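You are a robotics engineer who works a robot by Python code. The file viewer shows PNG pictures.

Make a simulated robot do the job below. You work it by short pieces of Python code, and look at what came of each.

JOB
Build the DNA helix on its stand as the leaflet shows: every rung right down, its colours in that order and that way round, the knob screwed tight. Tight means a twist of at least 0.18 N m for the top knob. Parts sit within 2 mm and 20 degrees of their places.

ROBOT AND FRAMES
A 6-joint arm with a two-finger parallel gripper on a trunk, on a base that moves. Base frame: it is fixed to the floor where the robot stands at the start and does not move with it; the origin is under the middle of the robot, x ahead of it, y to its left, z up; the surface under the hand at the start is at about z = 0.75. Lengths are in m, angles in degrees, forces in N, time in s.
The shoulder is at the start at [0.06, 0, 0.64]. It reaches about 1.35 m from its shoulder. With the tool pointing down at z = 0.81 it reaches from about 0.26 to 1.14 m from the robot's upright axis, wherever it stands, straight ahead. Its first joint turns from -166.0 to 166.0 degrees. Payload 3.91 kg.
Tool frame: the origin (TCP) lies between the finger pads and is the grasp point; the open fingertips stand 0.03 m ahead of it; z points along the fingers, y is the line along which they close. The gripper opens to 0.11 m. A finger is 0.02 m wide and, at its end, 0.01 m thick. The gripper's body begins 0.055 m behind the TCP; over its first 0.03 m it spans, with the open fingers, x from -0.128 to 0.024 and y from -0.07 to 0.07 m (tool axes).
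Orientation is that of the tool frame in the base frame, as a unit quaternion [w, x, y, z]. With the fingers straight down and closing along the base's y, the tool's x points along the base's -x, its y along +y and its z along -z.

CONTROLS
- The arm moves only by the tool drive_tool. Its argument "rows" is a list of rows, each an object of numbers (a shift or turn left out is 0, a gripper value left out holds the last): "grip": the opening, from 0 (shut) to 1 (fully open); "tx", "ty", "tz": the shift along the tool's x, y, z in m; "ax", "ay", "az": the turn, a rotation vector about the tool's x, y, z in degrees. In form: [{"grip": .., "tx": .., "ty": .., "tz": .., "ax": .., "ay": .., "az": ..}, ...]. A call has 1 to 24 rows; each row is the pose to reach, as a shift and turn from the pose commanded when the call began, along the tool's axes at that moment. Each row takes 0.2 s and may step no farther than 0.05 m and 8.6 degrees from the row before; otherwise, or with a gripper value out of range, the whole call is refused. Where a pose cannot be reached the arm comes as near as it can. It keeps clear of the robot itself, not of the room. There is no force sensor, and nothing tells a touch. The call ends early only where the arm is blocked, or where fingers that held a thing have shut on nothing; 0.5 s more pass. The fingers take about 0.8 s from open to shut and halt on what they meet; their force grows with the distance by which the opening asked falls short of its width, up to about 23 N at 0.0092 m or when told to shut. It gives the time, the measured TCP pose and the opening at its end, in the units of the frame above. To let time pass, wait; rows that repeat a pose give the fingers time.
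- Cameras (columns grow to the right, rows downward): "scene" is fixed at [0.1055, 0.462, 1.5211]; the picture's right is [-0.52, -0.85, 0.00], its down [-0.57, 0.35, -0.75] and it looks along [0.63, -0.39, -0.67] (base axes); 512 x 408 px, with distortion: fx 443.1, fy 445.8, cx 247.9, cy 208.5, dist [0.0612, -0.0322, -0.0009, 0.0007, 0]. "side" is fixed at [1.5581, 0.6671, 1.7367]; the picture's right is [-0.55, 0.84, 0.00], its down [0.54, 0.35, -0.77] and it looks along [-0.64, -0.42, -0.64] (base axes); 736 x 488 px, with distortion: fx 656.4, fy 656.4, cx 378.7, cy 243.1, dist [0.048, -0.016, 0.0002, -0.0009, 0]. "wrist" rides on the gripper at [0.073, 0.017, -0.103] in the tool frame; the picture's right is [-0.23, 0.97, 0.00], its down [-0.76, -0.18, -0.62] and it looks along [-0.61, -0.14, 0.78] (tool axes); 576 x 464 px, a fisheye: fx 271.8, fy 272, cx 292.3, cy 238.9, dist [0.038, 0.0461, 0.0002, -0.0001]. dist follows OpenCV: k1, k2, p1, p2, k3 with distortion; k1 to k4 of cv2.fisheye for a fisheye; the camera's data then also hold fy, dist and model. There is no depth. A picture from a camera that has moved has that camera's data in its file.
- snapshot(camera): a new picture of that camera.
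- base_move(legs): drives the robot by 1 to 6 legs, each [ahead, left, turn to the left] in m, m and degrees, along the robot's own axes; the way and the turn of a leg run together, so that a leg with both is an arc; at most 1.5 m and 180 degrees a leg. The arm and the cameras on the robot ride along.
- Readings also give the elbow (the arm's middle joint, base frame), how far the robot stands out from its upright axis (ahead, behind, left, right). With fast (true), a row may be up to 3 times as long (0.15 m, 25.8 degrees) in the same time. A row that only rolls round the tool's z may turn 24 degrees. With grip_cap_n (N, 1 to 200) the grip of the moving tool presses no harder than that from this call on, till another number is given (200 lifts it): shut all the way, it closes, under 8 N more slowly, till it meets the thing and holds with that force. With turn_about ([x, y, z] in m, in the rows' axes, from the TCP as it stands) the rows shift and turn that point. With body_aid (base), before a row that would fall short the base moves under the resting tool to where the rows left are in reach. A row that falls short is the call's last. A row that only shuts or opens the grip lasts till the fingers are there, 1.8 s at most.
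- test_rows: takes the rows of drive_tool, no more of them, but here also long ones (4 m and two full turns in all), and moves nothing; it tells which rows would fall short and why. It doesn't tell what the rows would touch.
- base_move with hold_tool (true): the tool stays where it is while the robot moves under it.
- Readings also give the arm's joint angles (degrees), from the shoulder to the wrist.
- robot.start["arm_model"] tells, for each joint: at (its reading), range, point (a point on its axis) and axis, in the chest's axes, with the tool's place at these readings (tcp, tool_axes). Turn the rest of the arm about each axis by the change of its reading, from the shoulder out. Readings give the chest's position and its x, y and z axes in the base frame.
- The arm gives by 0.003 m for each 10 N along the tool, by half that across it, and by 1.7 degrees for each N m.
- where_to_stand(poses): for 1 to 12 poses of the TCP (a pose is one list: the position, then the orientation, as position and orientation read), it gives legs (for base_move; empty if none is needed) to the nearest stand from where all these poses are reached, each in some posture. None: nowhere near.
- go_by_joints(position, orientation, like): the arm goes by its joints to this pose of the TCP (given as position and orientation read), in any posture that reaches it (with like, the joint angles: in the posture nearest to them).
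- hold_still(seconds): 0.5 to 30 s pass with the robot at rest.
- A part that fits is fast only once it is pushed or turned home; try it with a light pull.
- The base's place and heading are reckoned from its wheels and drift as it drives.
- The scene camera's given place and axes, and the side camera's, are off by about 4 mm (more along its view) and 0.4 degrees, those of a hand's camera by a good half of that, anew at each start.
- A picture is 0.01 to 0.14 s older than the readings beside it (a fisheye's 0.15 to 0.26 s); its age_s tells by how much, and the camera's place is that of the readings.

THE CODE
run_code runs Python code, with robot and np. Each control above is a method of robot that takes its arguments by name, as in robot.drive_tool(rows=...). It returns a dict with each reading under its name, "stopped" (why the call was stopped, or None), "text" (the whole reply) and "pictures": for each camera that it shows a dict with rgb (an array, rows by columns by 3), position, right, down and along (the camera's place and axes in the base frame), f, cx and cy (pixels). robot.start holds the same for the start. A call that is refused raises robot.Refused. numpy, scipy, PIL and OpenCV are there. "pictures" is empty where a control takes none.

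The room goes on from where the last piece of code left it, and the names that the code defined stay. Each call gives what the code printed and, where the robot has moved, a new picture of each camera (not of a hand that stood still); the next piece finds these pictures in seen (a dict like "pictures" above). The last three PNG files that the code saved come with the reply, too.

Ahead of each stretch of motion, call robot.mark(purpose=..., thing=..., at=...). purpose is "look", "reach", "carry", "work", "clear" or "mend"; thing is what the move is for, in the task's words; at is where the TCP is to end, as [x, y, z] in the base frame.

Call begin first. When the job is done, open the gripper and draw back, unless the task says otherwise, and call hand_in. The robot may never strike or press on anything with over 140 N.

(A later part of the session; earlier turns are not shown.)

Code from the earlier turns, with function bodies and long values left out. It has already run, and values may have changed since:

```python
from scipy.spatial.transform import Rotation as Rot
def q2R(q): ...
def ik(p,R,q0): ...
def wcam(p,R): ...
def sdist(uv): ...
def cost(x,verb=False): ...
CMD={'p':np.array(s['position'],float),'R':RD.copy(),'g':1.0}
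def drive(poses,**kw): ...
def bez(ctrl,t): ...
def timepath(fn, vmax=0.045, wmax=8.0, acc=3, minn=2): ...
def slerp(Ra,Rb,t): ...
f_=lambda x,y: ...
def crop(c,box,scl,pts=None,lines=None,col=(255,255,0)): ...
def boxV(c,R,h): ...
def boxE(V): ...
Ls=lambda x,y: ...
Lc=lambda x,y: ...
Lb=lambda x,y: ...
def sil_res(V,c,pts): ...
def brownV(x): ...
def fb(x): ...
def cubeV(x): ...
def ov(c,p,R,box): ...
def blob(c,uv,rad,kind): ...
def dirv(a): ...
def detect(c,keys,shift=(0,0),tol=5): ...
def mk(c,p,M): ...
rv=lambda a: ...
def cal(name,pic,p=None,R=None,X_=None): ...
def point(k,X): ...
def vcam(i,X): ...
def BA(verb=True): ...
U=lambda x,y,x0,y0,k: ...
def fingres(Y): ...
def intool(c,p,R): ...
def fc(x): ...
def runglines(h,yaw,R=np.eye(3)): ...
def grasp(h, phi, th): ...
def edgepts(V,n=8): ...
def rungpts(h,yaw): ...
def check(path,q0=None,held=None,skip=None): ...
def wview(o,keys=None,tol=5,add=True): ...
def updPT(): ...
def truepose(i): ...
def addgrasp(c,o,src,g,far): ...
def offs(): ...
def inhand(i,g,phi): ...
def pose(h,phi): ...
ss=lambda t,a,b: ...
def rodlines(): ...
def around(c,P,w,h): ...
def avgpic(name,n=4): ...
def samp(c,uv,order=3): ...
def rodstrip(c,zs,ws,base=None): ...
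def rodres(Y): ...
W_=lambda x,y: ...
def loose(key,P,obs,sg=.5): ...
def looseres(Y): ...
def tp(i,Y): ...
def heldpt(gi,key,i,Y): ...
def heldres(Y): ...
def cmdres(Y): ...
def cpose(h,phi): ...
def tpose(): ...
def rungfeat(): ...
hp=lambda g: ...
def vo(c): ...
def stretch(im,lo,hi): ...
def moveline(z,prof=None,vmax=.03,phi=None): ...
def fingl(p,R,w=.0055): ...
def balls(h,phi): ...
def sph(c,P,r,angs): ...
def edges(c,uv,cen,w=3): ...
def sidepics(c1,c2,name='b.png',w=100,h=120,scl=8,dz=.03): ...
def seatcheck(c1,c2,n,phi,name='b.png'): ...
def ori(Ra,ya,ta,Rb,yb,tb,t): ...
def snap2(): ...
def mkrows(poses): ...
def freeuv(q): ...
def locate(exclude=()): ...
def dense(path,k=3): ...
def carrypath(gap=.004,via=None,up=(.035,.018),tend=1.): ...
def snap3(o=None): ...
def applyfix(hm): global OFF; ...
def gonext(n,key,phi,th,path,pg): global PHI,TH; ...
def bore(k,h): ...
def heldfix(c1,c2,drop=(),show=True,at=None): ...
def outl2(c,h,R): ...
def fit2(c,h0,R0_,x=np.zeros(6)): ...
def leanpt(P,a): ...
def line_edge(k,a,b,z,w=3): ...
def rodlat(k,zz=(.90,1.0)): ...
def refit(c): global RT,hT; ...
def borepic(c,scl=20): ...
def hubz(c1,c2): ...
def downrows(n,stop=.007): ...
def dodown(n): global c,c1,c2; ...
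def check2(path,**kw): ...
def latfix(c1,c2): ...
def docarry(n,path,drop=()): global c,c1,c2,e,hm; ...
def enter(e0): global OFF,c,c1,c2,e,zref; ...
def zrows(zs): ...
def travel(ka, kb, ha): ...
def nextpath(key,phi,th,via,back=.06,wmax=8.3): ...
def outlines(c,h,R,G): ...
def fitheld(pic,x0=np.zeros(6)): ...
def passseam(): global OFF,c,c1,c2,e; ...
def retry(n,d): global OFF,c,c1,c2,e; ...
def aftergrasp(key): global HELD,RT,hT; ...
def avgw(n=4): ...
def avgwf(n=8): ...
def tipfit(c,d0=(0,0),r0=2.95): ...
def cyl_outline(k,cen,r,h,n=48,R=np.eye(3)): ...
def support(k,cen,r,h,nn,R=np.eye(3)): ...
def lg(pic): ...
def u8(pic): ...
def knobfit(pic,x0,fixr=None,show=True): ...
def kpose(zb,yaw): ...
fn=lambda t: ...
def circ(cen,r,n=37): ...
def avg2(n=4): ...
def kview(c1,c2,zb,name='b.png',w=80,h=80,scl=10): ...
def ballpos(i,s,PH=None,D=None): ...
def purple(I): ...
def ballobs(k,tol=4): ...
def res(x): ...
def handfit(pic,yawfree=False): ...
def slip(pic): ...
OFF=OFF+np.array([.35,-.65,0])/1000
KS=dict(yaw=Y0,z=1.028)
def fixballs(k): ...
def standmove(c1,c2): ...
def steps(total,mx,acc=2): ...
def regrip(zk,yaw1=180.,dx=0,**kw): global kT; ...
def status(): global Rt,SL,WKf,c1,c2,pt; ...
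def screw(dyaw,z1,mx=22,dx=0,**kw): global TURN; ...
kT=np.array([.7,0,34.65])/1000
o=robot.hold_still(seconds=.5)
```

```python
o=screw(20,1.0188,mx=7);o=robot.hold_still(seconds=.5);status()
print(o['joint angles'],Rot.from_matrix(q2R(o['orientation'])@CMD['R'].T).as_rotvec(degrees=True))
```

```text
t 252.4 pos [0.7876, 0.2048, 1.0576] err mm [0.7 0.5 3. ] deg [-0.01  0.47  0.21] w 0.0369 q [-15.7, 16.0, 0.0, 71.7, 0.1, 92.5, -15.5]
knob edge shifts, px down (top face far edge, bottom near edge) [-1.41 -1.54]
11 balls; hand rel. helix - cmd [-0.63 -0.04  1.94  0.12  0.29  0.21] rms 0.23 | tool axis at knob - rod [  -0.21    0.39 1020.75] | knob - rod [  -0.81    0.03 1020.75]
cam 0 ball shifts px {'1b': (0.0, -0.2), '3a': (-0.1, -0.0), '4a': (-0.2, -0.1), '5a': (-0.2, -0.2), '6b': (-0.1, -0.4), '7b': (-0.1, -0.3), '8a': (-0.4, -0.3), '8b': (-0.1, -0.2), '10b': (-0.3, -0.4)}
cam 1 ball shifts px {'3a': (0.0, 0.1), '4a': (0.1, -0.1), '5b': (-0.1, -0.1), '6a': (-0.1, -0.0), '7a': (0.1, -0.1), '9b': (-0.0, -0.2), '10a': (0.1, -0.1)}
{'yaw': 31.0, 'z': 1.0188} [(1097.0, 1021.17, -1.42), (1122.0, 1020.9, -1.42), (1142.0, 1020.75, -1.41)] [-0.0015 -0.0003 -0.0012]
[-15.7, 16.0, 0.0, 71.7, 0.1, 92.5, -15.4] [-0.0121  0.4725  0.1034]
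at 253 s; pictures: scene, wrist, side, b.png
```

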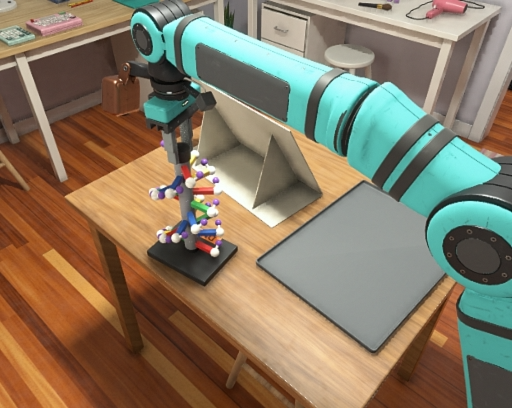

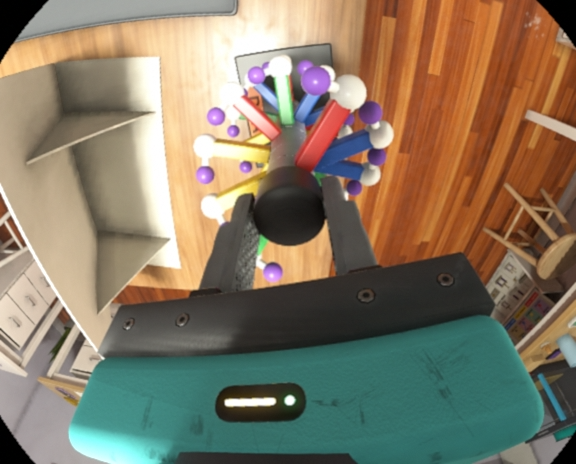

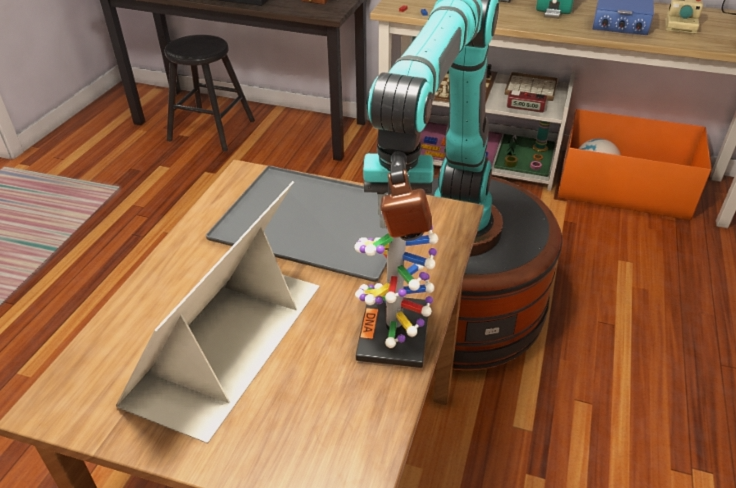

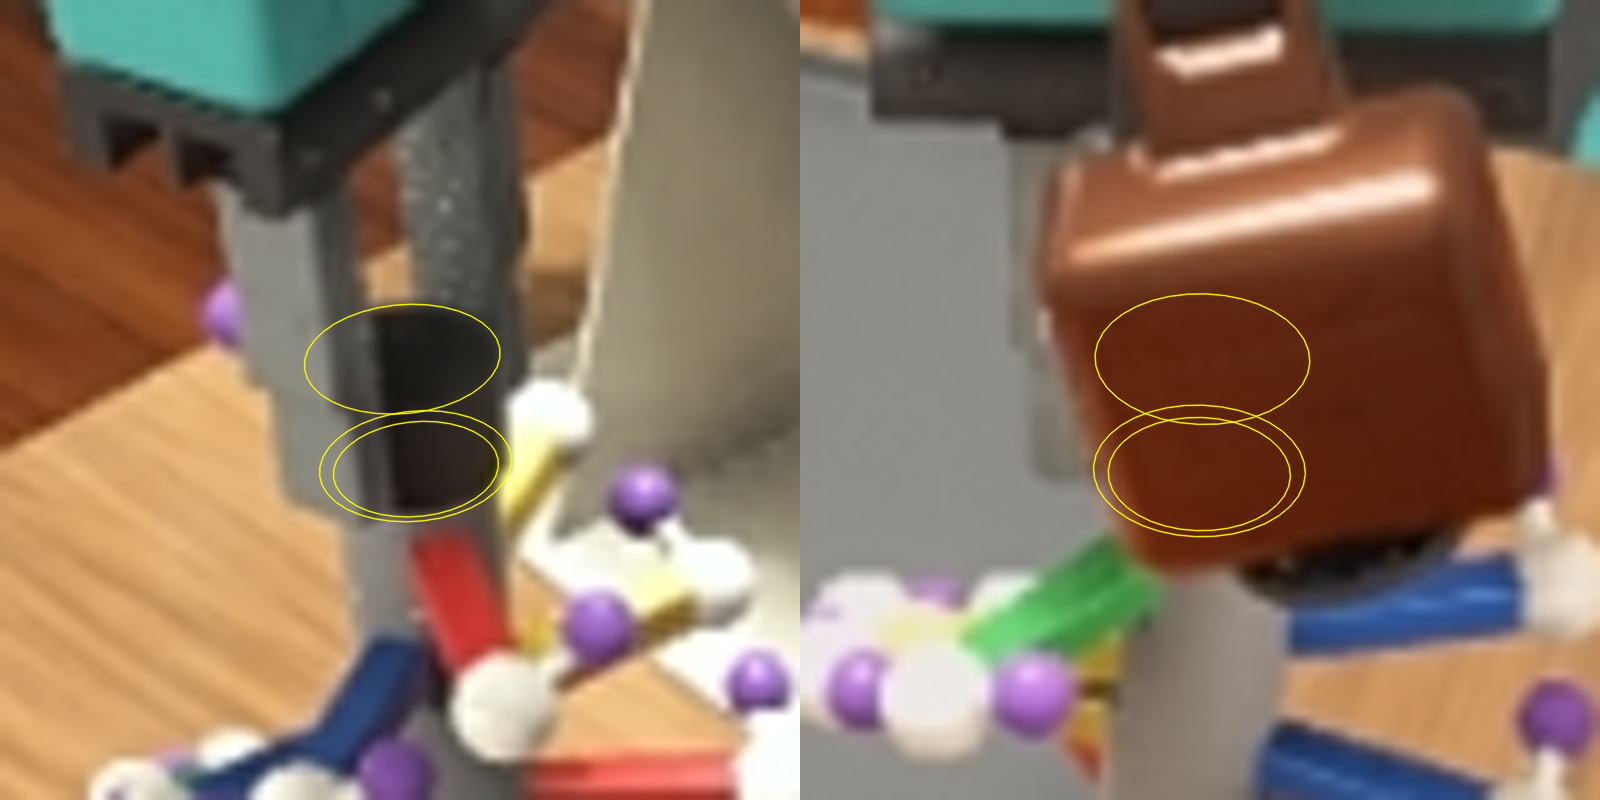

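```python
o=screw(25,1.0187,mx=9,dx=.0003);o=robot.hold_still(seconds=.5);status()
print(o['joint angles'],Rot.from_matrix(q2R(o['orientation'])@CMD['R'].T).as_rotvec(degrees=True))
```

```text
t 254.2 pos [0.7872, 0.2045, 1.0574] err mm [0.6 0.4 2.8] deg [ 0.22  0.13 -0.16] w 0.0369 q [-15.7, 15.7, 0.0, 72.1, 0.1, 92.1, 9.8]
knob edge shifts, px down (top face far edge, bottom near edge) [-1.47 -1.63]
10 balls; hand rel. helix - cmd [-0.84  0.16  1.85  0.16 -0.1  -0.17] rms 0.29 | tool axis at knob - rod [  -0.08    0.33 1020.55] | knob - rod [  -0.78    0.26 1020.55]
cam 0 ball shifts px {'1b': (0.0, -0.1), '3a': (-0.1, -0.0), '4a': (-0.1, -0.0), '5a': (-0.1, -0.2), '6b': (0.0, -0.2), '7b': (-0.0, -0.2), '8a': (-0.3, -0.2), '8b': (-0.0, -0.2), '10b': (-0.2, -0.3)}
cam 1 ball shifts px {'3a': (0.0, 0.0), '4a': (0.1, -0.1), '5b': (-0.0, -0.0), '6a': (-0.1, -0.1), '7a': (0.1, -0.1), '9b': (0.0, -0.3), '10a': (0.1, -0.2)}
{'yaw': 6.0, 'z': 1.0187} [(1122.0, 1020.9, -1.42), (1142.0, 1020.75, -1.41), (1167.0, 1020.55, -1.47)] [-0.0012 -0.0003 -0.0012]
[-15.7, 15.7, 0.0, 72.1, 0.1, 92.1, 9.9] [ 0.2228  0.1264 -0.1551]
at 255 s; pictures: scene, wrist, side, b.png
```

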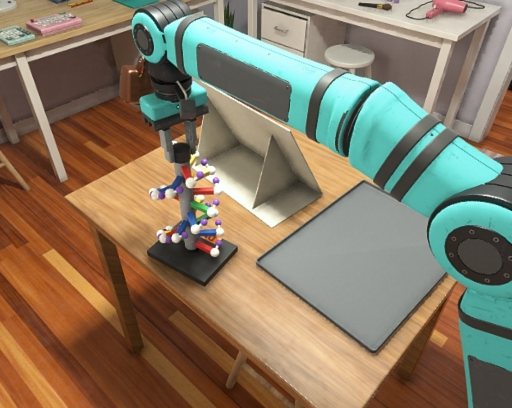

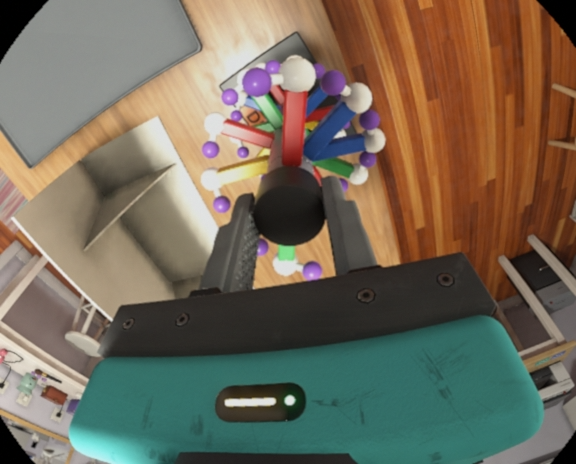

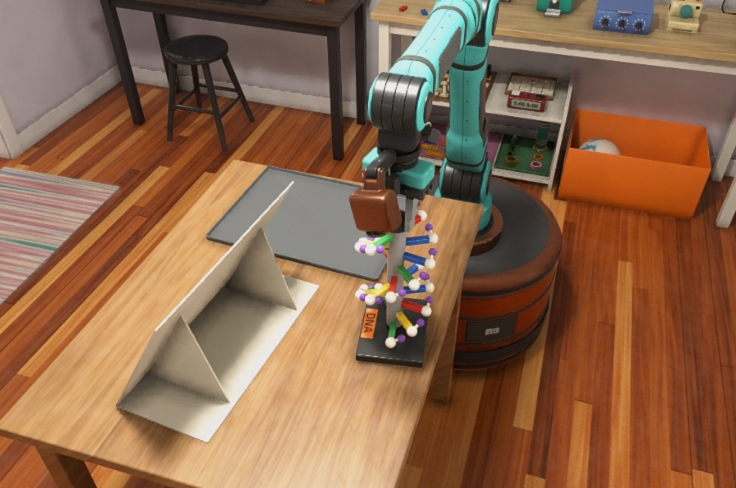

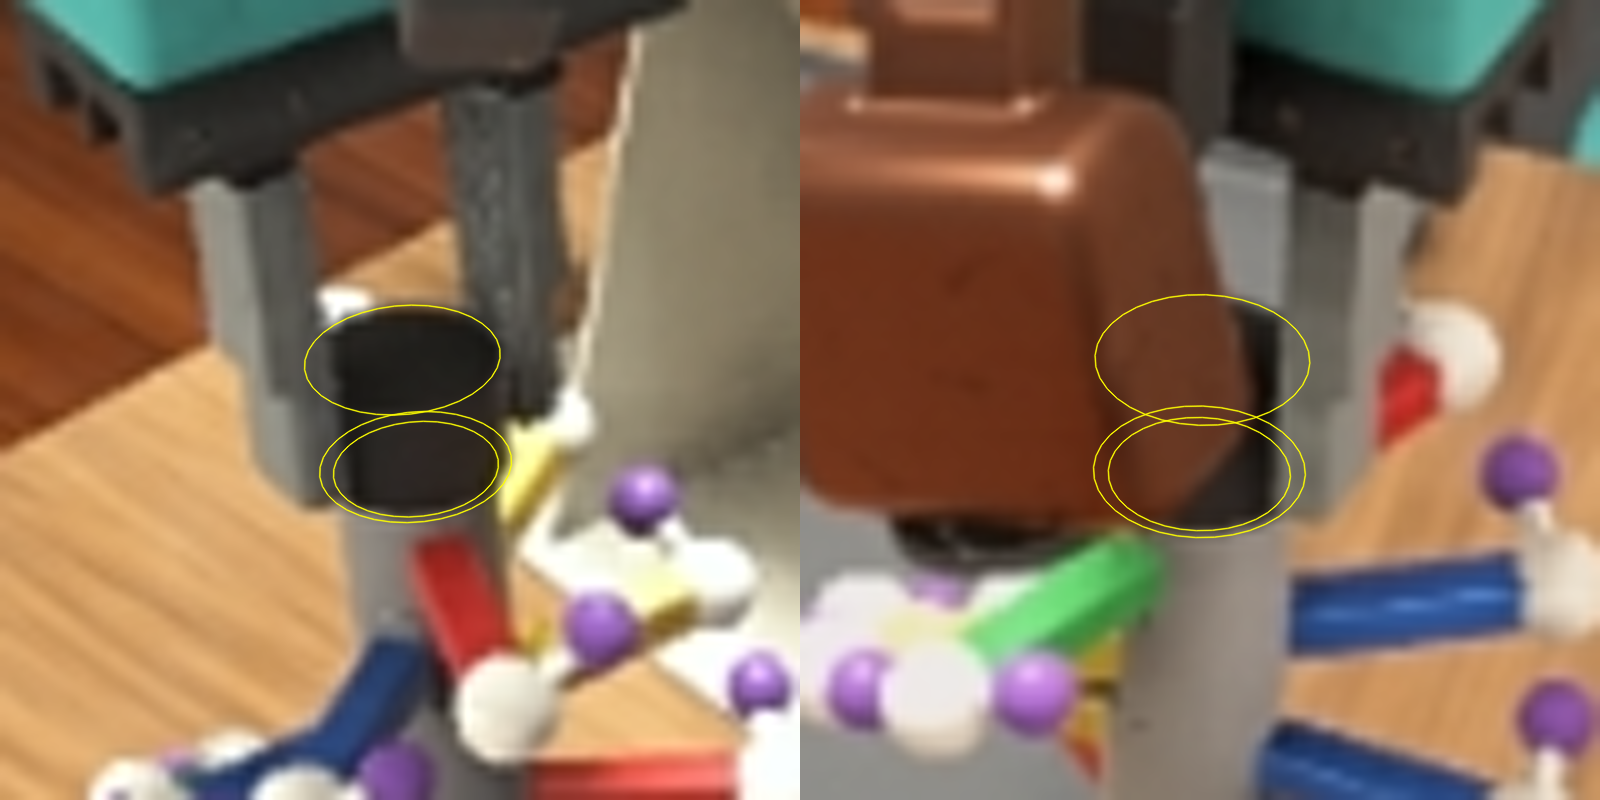

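```python
kT[0]=.0003;print((kpose(KS['z'],KS['yaw'])[0]-CMD['p'])*1000);OFF[0]-=.0003;KS['z']=1.0192
o=screw(80,1.0189,grip_cap_n=5,dx=.0002);o=robot.hold_still(seconds=.5);status()
print(o['joint angles'],Rot.from_matrix(q2R(o['orientation'])@CMD['R'].T).as_rotvec(degrees=True))
```

```text
[-0.3978 -0.0418  0.    ]
t 256.1 pos [0.7857, 0.2029, 1.0556] err mm [-0.4 -0.8  0.9] deg [-0.14  0.39 -0.15] w 0.0372 q [-15.7, 15.8, 0.0, 72.0, 0.1, 92.3, 89.7]
knob edge shifts, px down (top face far edge, bottom near edge) [-1.22 -1.2 ]
8 balls; hand rel. helix - cmd [-0.43 -0.18  1.58  0.15  0.12 -0.03] rms 0.2 | tool axis at knob - rod [  -0.42   -0.38 1020.48] | knob - rod [  -0.5    -0.1  1020.48]
cam 0 ball shifts px {'1b': (0.0, -0.0), '3a': (-0.1, 0.0), '4a': (-0.2, -0.0), '5a': (-0.1, -0.2), '7b': (-0.0, -0.2), '8a': (-0.3, -0.2), '10a': (-0.2, -0.2), '10b': (-0.2, -0.2)}
cam 1 ball shifts px {'3a': (0.1, 0.0), '4a': (0.1, -0.1), '5b': (-0.0, -0.0), '6a': (-0.1, -0.1), '7a': (0.1, -0.1), '9b': (-0.0, -0.2), '10a': (0.1, -0.2), '10b': (0.2, -0.4)}
{'yaw': -74.0, 'z': 1.0189} [(1142.0, 1020.75, -1.41), (1167.0, 1020.55, -1.47), (1247.0, 1020.48, -1.22)] [-0.0013 -0.0003 -0.0012]
[-15.7, 15.8, 0.0, 72.0, 0.0, 92.4, 89.8] [-0.1366  0.3898 -0.1522]
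at 257 s; pictures: scene, wrist, side, b.png
```

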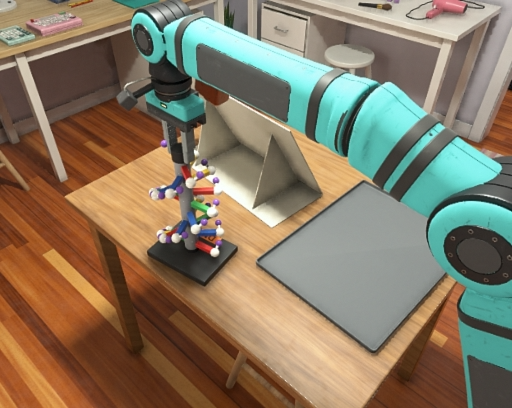

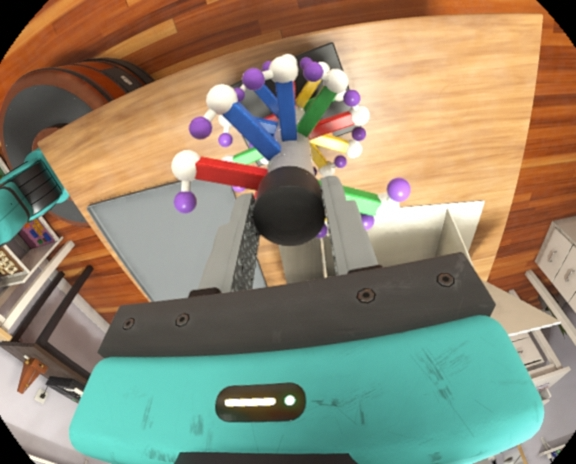

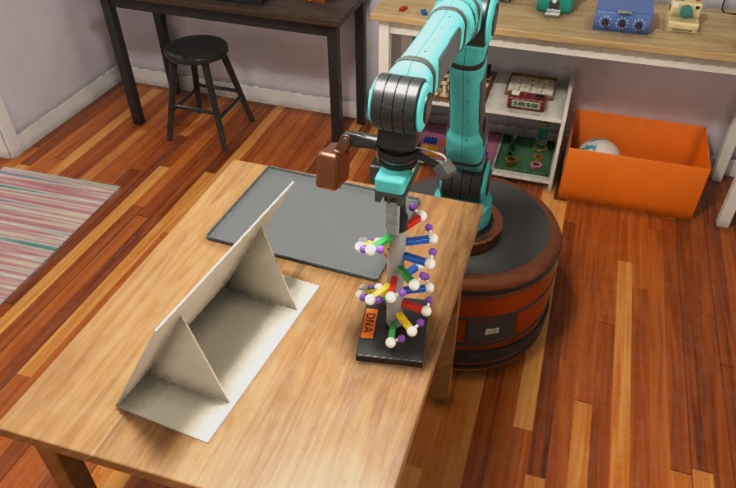

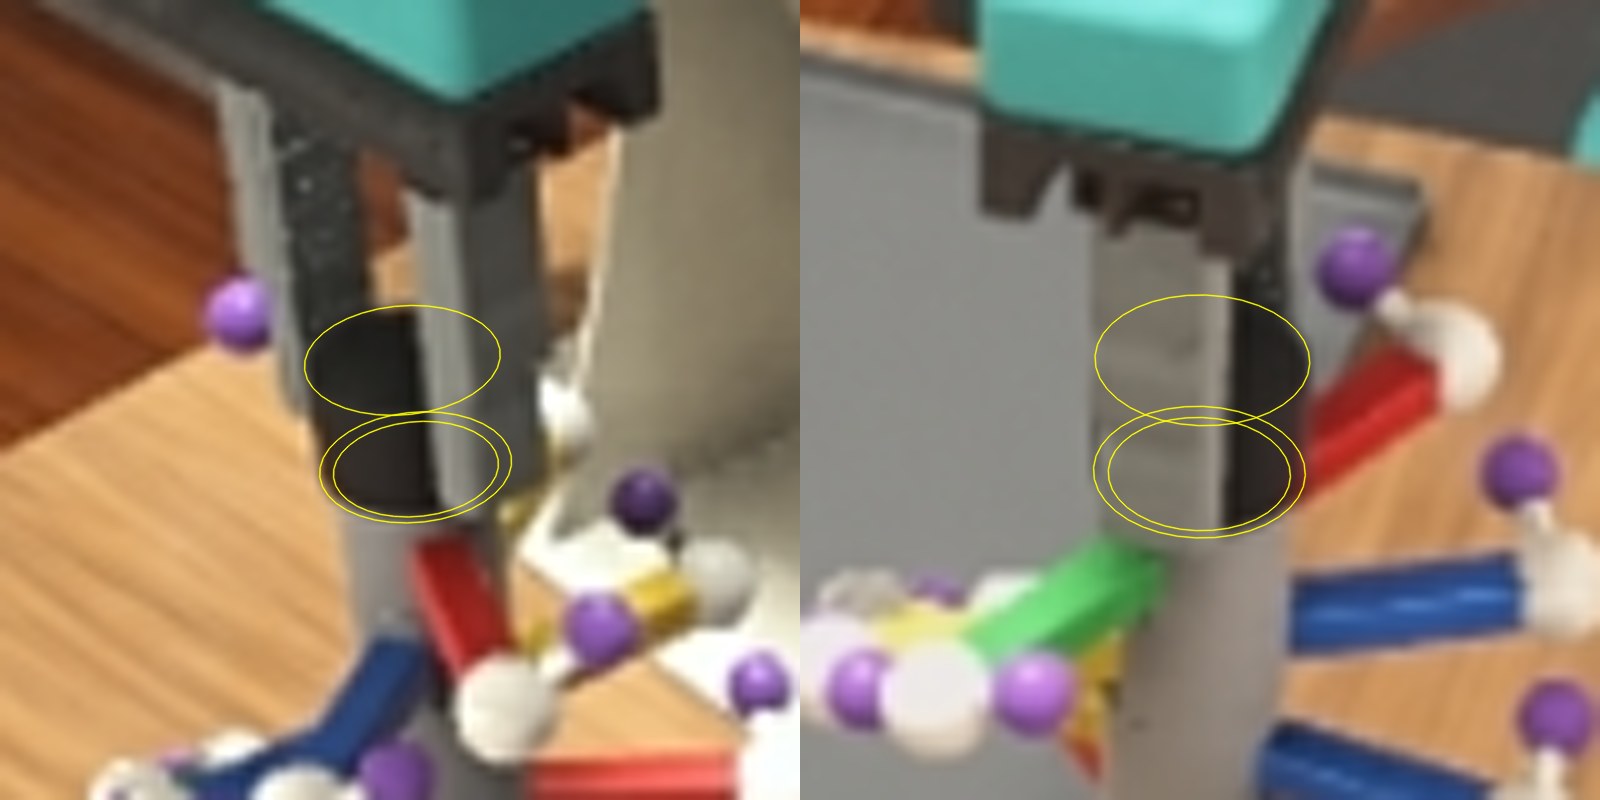

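```python
o=screw(77,1.0186);o=robot.hold_still(seconds=.5);status()
print(o['joint angles'],Rot.from_matrix(q2R(o['orientation'])@CMD['R'].T).as_rotvec(degrees=True))
```

```text
t 258.1 pos [0.7858, 0.2036, 1.057] err mm [ 0.  -0.2  2.5] deg [0.02 0.36 0.07] w 0.0371 q [-15.7, 15.8, 0.0, 72.1, 0.0, 92.3, 166.6]
knob edge shifts, px down (top face far edge, bottom near edge) [-1.25 -1.32]
11 balls; hand rel. helix - cmd [-0.32 -0.11  1.64 -0.07  0.21  0.17] rms 0.25 | tool axis at knob - rod [  -0.71   -0.3  1020.24] | knob - rod [  -0.45   -0.15 1020.24]
cam 0 ball shifts px {'1b': (0.0, -0.1), '3a': (-0.2, -0.0), '4a': (-0.1, -0.1), '5a': (-0.1, -0.2), '6b': (0.1, -0.2), '7b': (-0.0, -0.2), '8a': (-0.3, -0.2), '8b': (-0.0, -0.2), '10b': (-0.2, -0.3)}
cam 1 ball shifts px {'3a': (0.1, -0.1), '4a': (0.1, -0.1), '5b': (-0.0, -0.0), '6a': (-0.1, -0.1), '7a': (0.1, -0.1), '9b': (0.0, -0.3), '10a': (0.1, -0.2)}
{'yaw': -151.0, 'z': 1.0186} [(1167.0, 1020.55, -1.47), (1247.0, 1020.48, -1.22), (1324.0, 1020.24, -1.25)] [-0.0013 -0.0003 -0.0012]
[-15.7, 15.8, 0.0, 72.1, 0.0, 92.3, 166.6] [0.0249 0.3615 0.073 ]
at 259 s; pictures: scene, wrist, side, b.png
```

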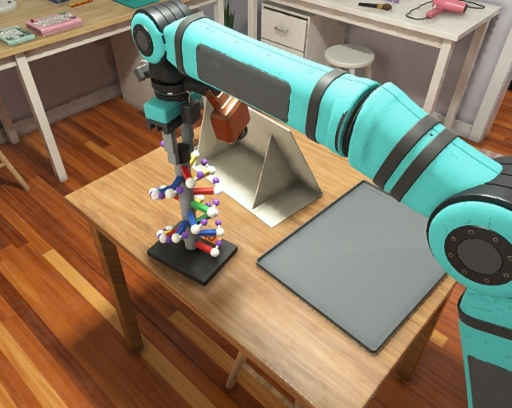

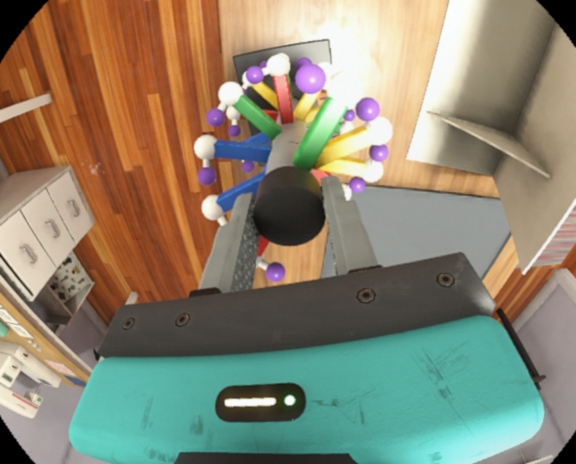

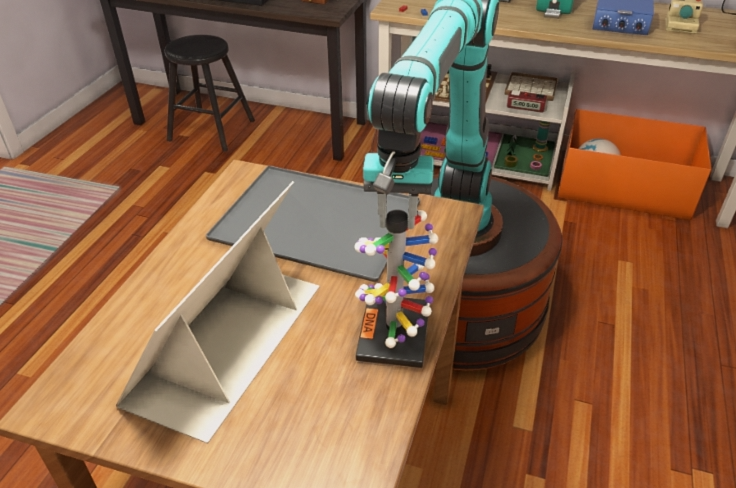

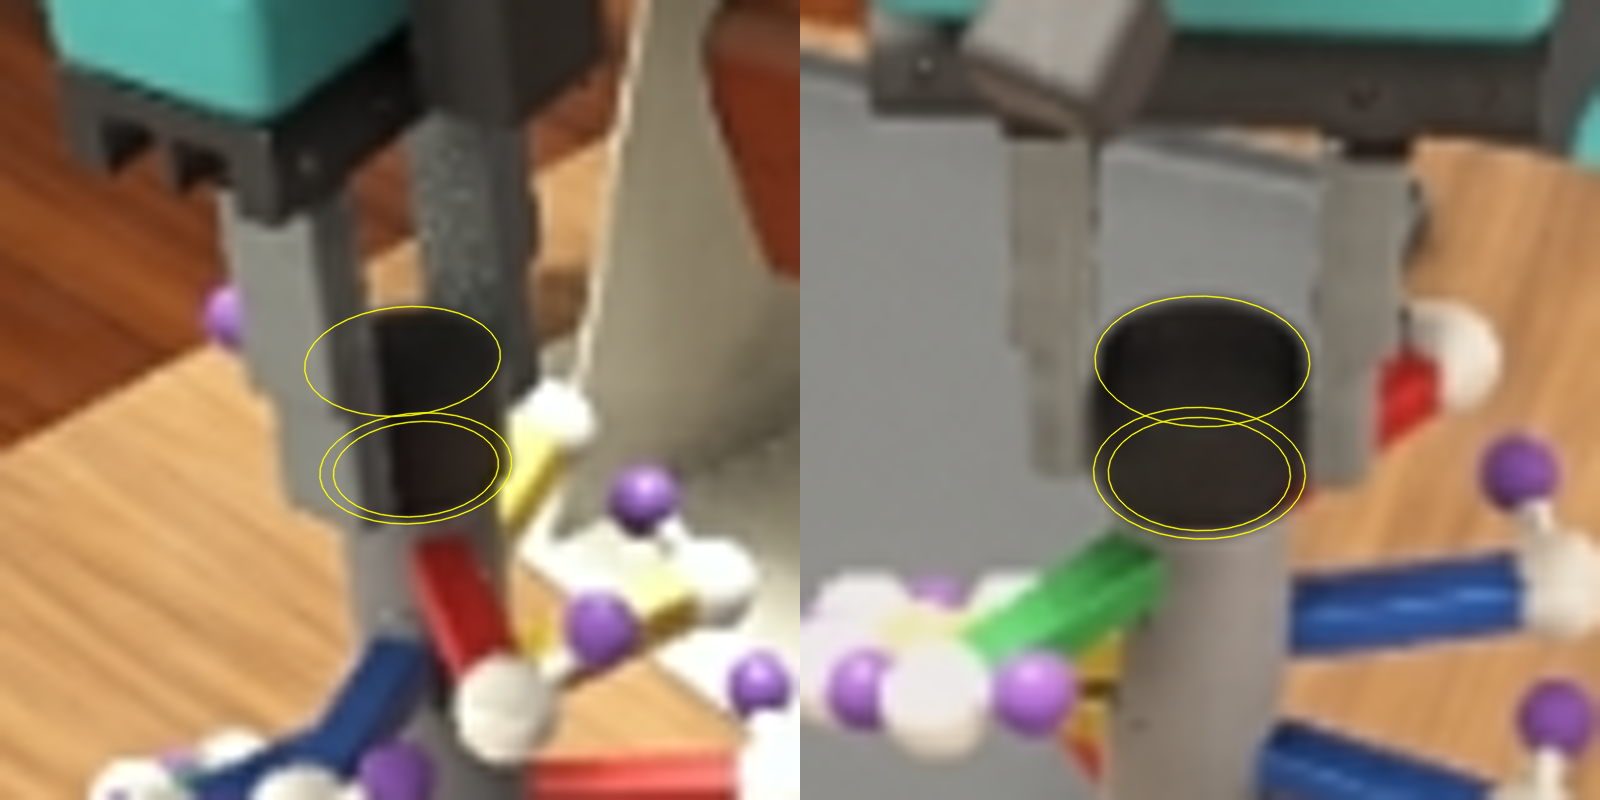

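```python
o=regrip(1.0203,dx=.0003);status()
```

```text
t 263.4 pos [0.7869, 0.2034, 1.0558] err mm [ 1.1 -0.6 -0.4] deg [ 0.23 -0.   -0.23] w 0.0379 q [-15.7, 15.6, 0.0, 72.1, 0.2, 92.0, -164.2]
knob edge shifts, px down (top face far edge, bottom near edge) [-0.51 -0.06]
9 balls; hand rel. helix - cmd [ 0.24 -0.19  0.07  0.2  -0.08 -0.07] rms 0.13 | tool axis at knob - rod [   0.29   -0.07 1020.37] | knob - rod [   0.29   -0.07 1020.37]
cam 0 ball shifts px {'1b': (0.0, -0.1), '3a': (-0.1, 0.0), '4a': (-0.1, -0.1), '5a': (-0.1, -0.2), '6b': (0.0, -0.2), '7b': (-0.0, -0.2), '8a': (-0.3, -0.2), '8b': (0.0, -0.2), '10b': (-0.2, -0.3)}
cam 1 ball shifts px {'3a': (0.1, 0.0), '4a': (0.0, -0.2), '5b': (-0.1, 0.0), '6a': (-0.1, -0.1), '7a': (0.0, -0.2), '9b': (0.0, -0.3), '10a': (0.2, -0.4)}
{'yaw': 180.0, 'z': 1.0203} [(1247.0, 1020.48, -1.22), (1324.0, 1020.24, -1.25), (1324.0, 1020.37, -0.51)] [-0.001  -0.0003 -0.0012]
at 263 s; pictures: scene, wrist, side, b.png
```

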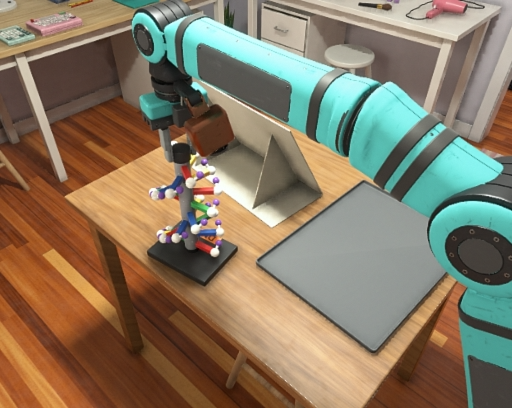

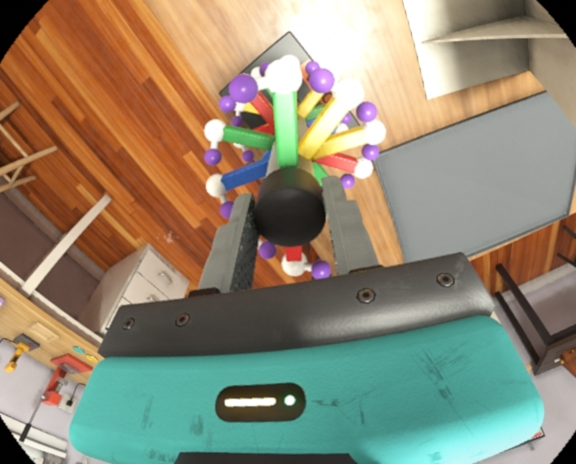

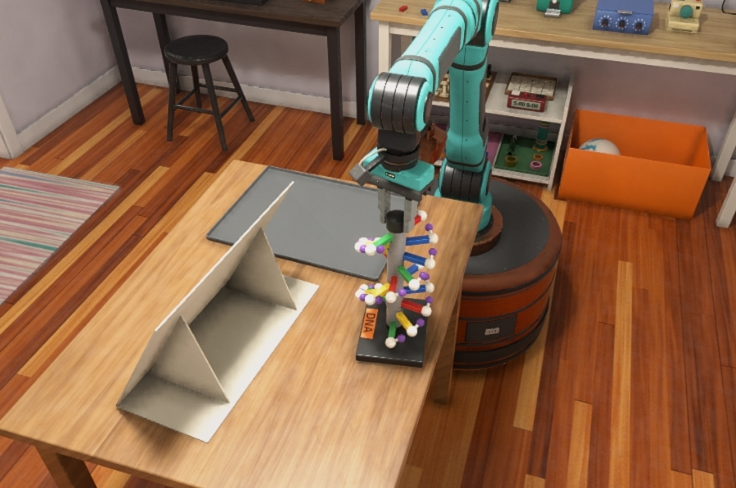

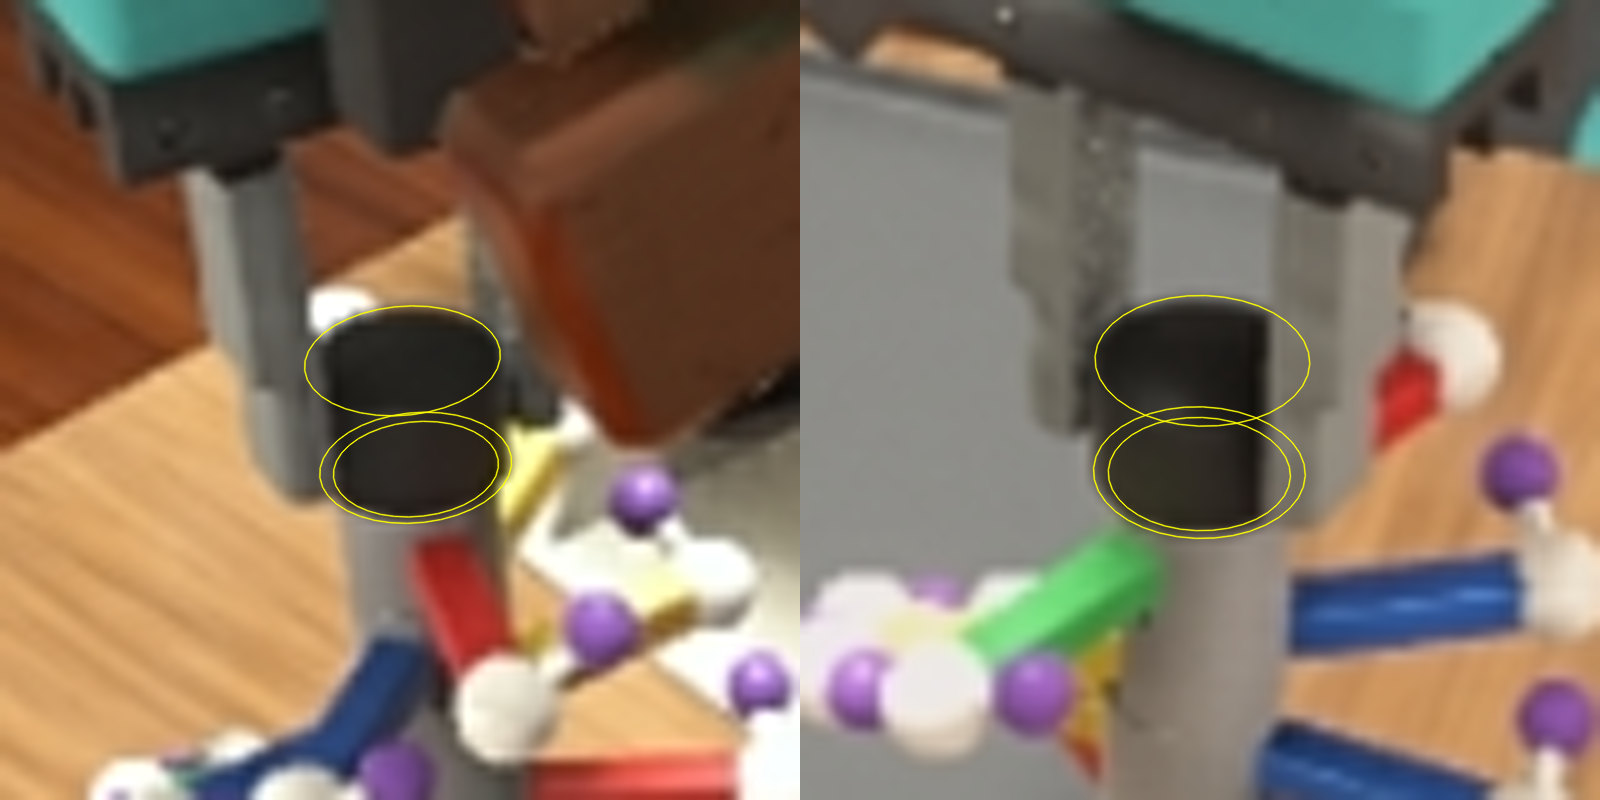

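```python
kT=np.array([-.4,0,34.7])/1000;OFF[0]=-.0006;KS['z']=1.02025
print((kpose(KS['z'],180)[0]-CMD['p'])*1000)
def rep():
    o=robot.hold_still(seconds=.5);status();print(o['joint angles'],'j7 ahead',round(o['joint angles'][6]+o['joint angles'][0]+KS['yaw'],2),Rot.from_matrix(q2R(o['orientation'])@CMD['R'].T).as_rotvec(degrees=True))
o=screw(90,1.0184,dx=-.0007);rep()
```

```text
[0. 0. 0.]
t 265.3 pos [0.7861, 0.2033, 1.056] err mm [ 0.  -0.3  1.7] deg [ 0.08  0.24 -0.32] w 0.0379 q [-15.7, 15.8, 0.0, 72.1, 0.0, 92.2, -74.1]
knob edge shifts, px down (top face far edge, bottom near edge) [0.02 0.32]
11 balls; hand rel. helix - cmd [-0.23 -0.32  1.47  0.03  0.42 -0.22] rms 0.22 | tool axis at knob - rod [  -0.48   -0.7  1019.87] | knob - rod [  -0.48   -0.3  1019.87]
cam 0 ball shifts px {'1b': (0.0, -0.1), '3a': (-0.2, -0.0), '4a': (-0.1, -0.1), '5a': (-0.1, -0.1), '6b': (-0.1, -0.2), '7b': (-0.0, -0.3), '8a': (-0.3, -0.2), '8b': (-0.0, -0.2), '10a': (-0.1, -0.3), '10b': (-0.2, -0.3)}
cam 1 ball shifts px {'3a': (0.1, 0.0), '4a': (0.1, -0.1), '5b': (-0.1, -0.0), '6a': (-0.1, -0.1), '7a': (0.1, -0.1), '9b': (0.0, -0.3), '10a': (0.0, -0.2), '10b': (1.0, -0.4)}
{'yaw': 90.0, 'z': 1.0184} [(1324.0, 1020.24, -1.25), (1324.0, 1020.37, -0.51), (1414.0, 1019.87, 0.02)] [-0.0013 -0.0003 -0.0012]
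[-15.7, 15.8, 0.0, 72.1, 0.0, 92.3, -74.0] j7 ahead 0.3 [-0.081   0.4052 -0.3242]
at 266 s; pictures: scene, wrist, side, b.png
```

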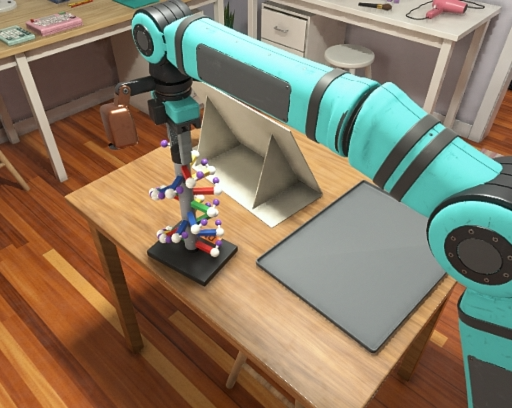

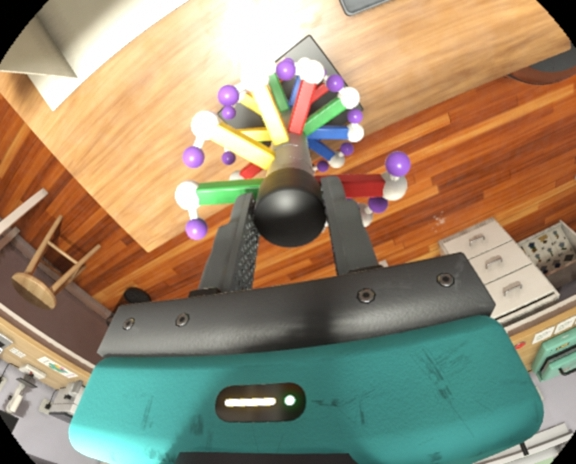

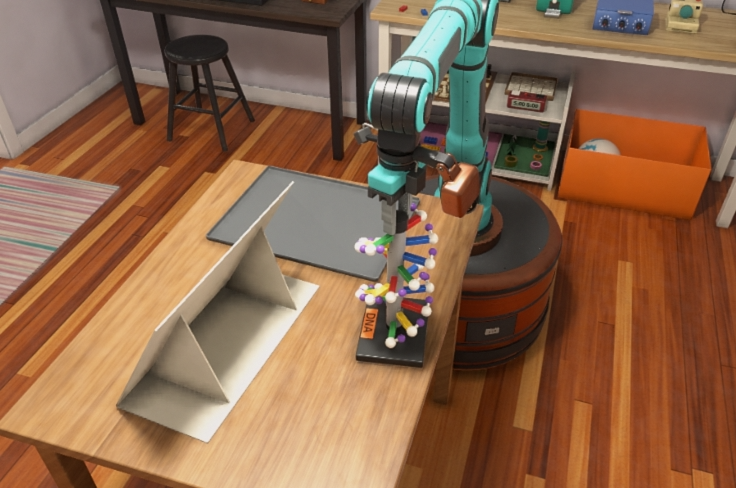

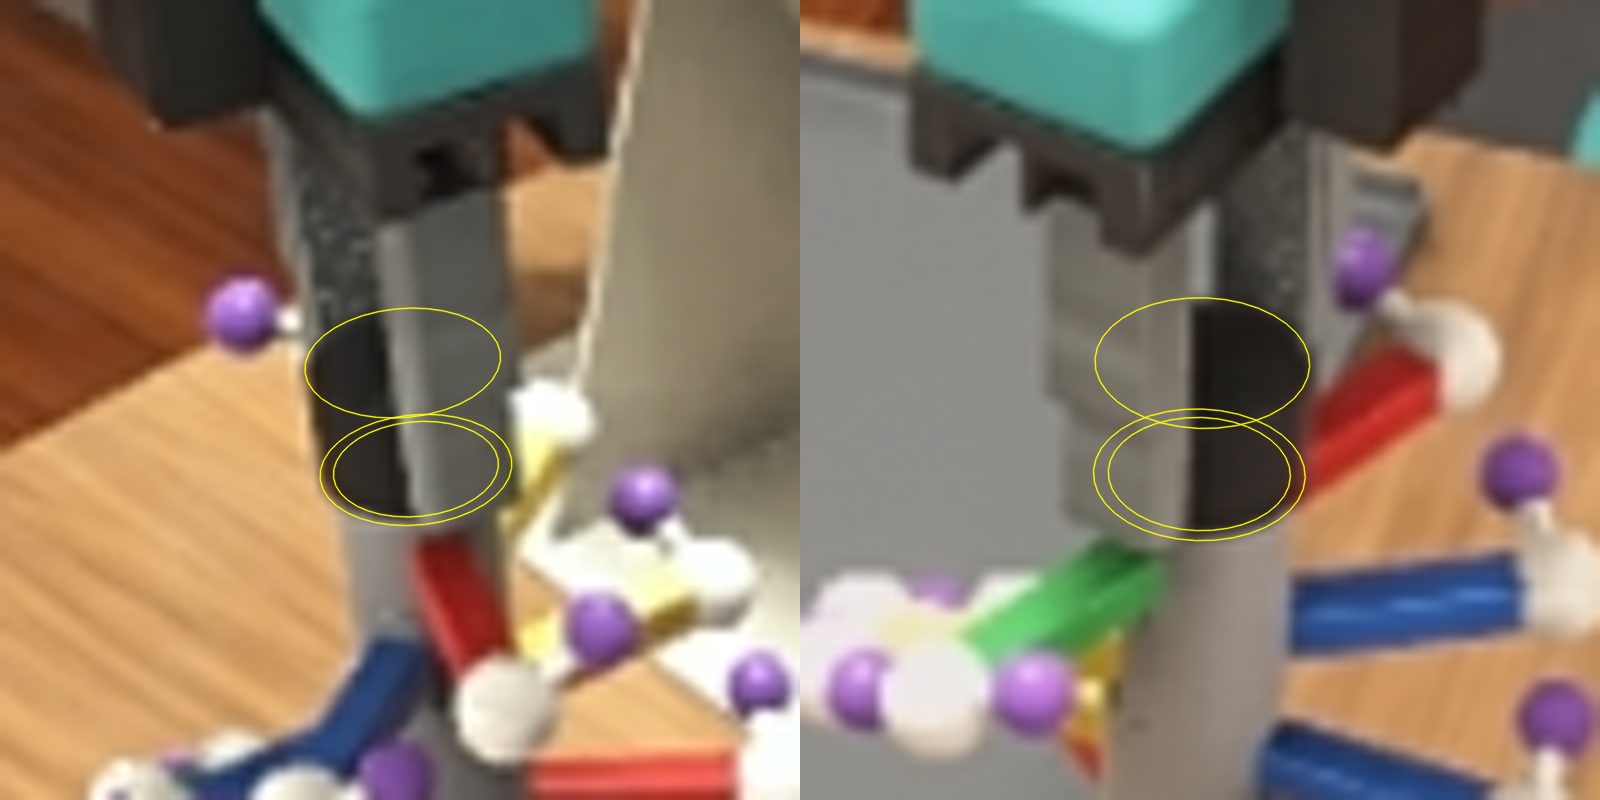

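```python
o=screw(120,1.0179);rep()
```

```text
t 267.6 pos [0.7852, 0.204, 1.0557] err mm [-0.5 -0.2  1.9] deg [-0.16  0.28 -0.13] w 0.0376 q [-15.7, 15.8, 0.0, 72.2, -0.1, 92.2, 46.0]
knob edge shifts, px down (top face far edge, bottom near edge) [-0.29 -0.11]
7 balls; hand rel. helix - cmd [-0.35 -0.06  1.43  0.03  0.01 -0.08] rms 0.15 | tool axis at knob - rod [  -0.7     0.16 1019.33] | knob - rod [  -0.35   -0.04 1019.33]
cam 0 ball shifts px {'1b': (0.0, -0.1), '3a': (-0.2, 0.0), '4a': (-0.2, -0.0), '5a': (-0.1, -0.1), '6b': (0.0, -0.2), '7b': (-0.0, -0.2), '8a': (-0.3, -0.2), '8b': (-0.1, -0.2), '10b': (-0.1, -0.3)}
cam 1 ball shifts px {'3a': (0.0, 0.1), '4a': (0.1, -0.1), '5b': (-0.0, -0.0), '6a': (-0.1, -0.2), '7a': (0.1, -0.1), '9b': (0.0, -0.3), '10a': (-0.0, -0.4)}
{'yaw': -30.0, 'z': 1.0179} [(1324.0, 1020.37, -0.51), (1414.0, 1019.87, 0.02), (1534.0, 1019.33, -0.29)] [-0.0013 -0.0003 -0.0012]
[-15.8, 15.7, 0.0, 72.2, -0.2, 92.1, 46.0] j7 ahead 0.2 [-0.1916  0.1699 -0.1285]
at 268 s; pictures: scene, wrist, side, b.png
```

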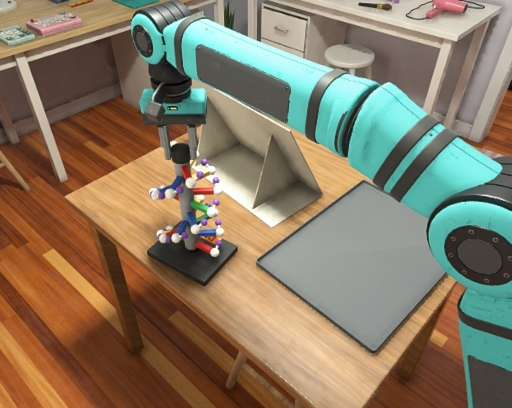

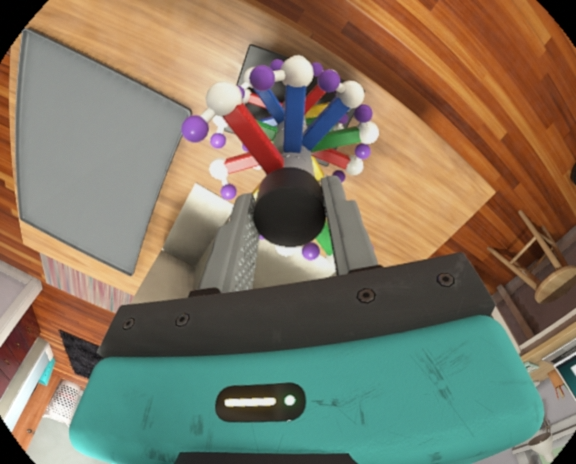

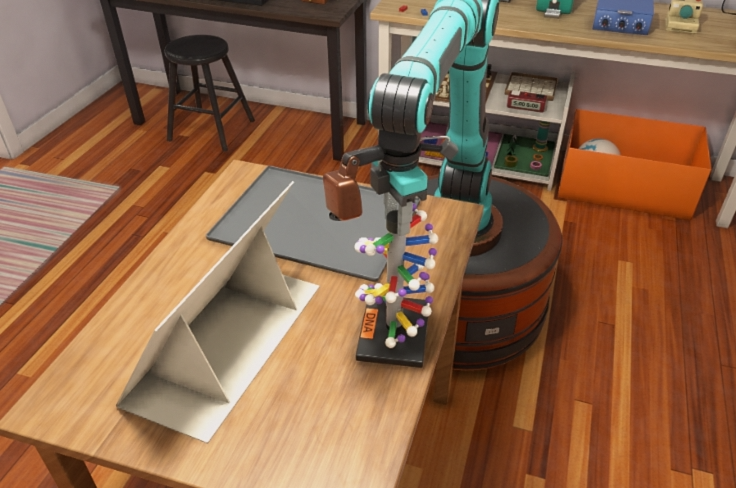

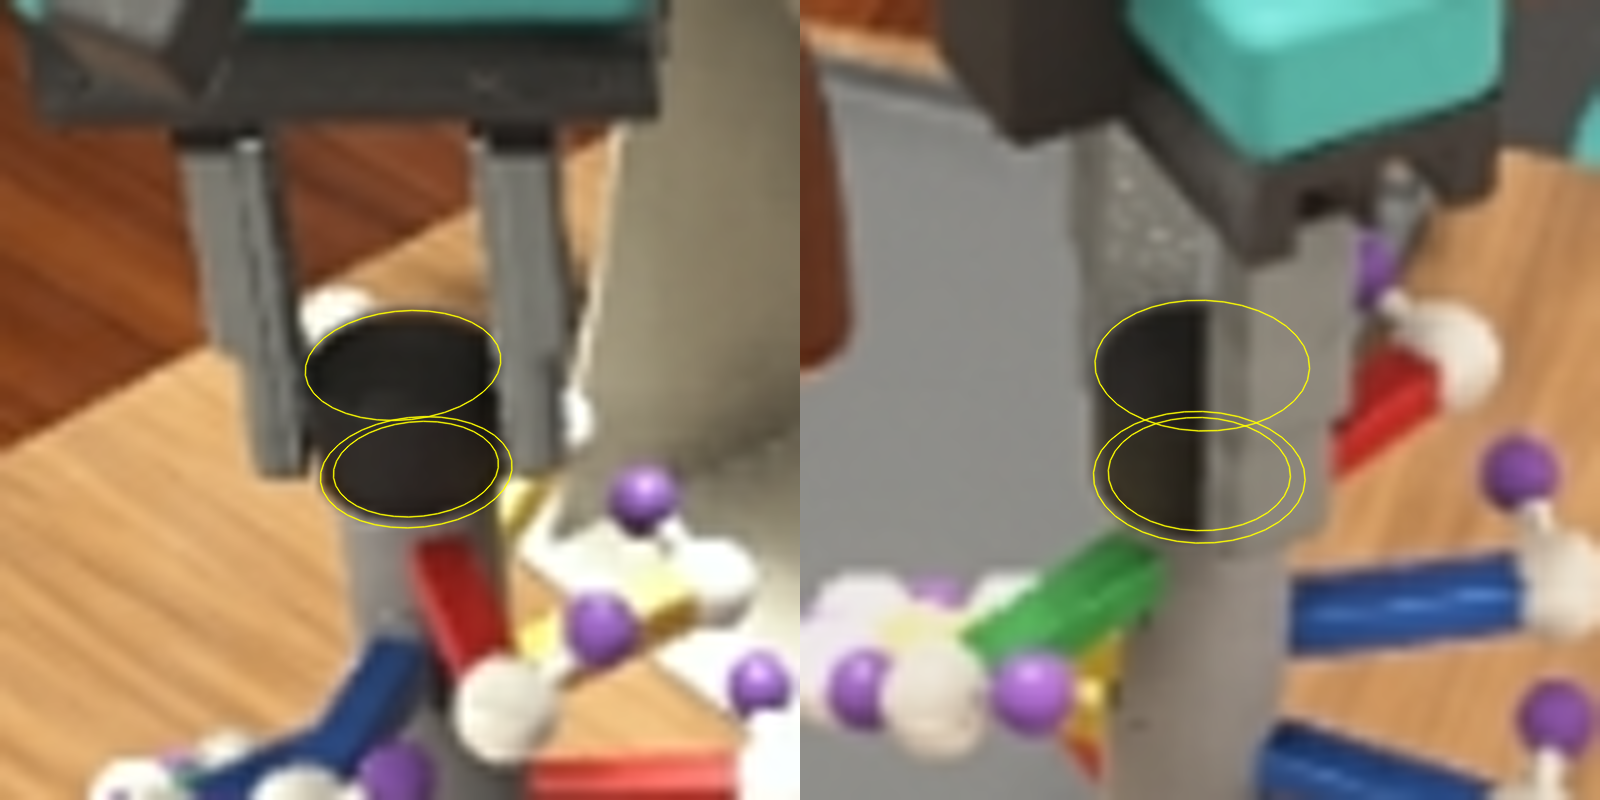

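```python
o=screw(121,1.0174);rep()
```

```text
t 270.2 pos [0.788, 0.2058, 1.054] err mm [1.6 1.6 0.7] deg [-0.08 -0.14 -0.15] w 0.0377 q [-15.8, 15.7, 0.0, 72.3, -0.1, 91.6, 166.9]
knob edge shifts, px down (top face far edge, bottom near edge) [2.63 2.98]
10 balls; hand rel. helix - cmd [ 0.76  0.51  0.87  0.04 -0.32  0.12] rms 0.29 | tool axis at knob - rod [   1.3     0.73 1018.27] | knob - rod [   0.95    0.54 1018.27]
cam 0 ball shifts px {'1b': (-0.0, -0.1), '3a': (-0.2, 0.0), '4a': (-0.1, -0.0), '5a': (-0.1, -0.1), '6b': (-0.1, -0.2), '7b': (-0.0, -0.1), '8a': (-0.4, -0.2), '8b': (0.0, -0.1), '10b': (-0.3, -0.3)}
cam 1 ball shifts px {'3a': (0.1, -0.1), '4a': (0.0, -0.0), '5b': (-0.1, -0.1), '6a': (-0.1, -0.0), '7a': (0.0, -0.0), '9b': (-0.0, -0.3), '10a': (0.0, -0.2)}
{'yaw': -151.0, 'z': 1.0174} [(1414.0, 1019.87, 0.02), (1534.0, 1019.33, -0.29), (1655.0, 1018.27, 2.63)] [-0.0013 -0.0003 -0.0012]
[-15.8, 15.7, 0.0, 72.3, -0.1, 91.6, 166.9] j7 ahead 0.1 [-0.0823 -0.1397 -0.1489]
at 271 s; pictures: scene, wrist, side, b.png
```

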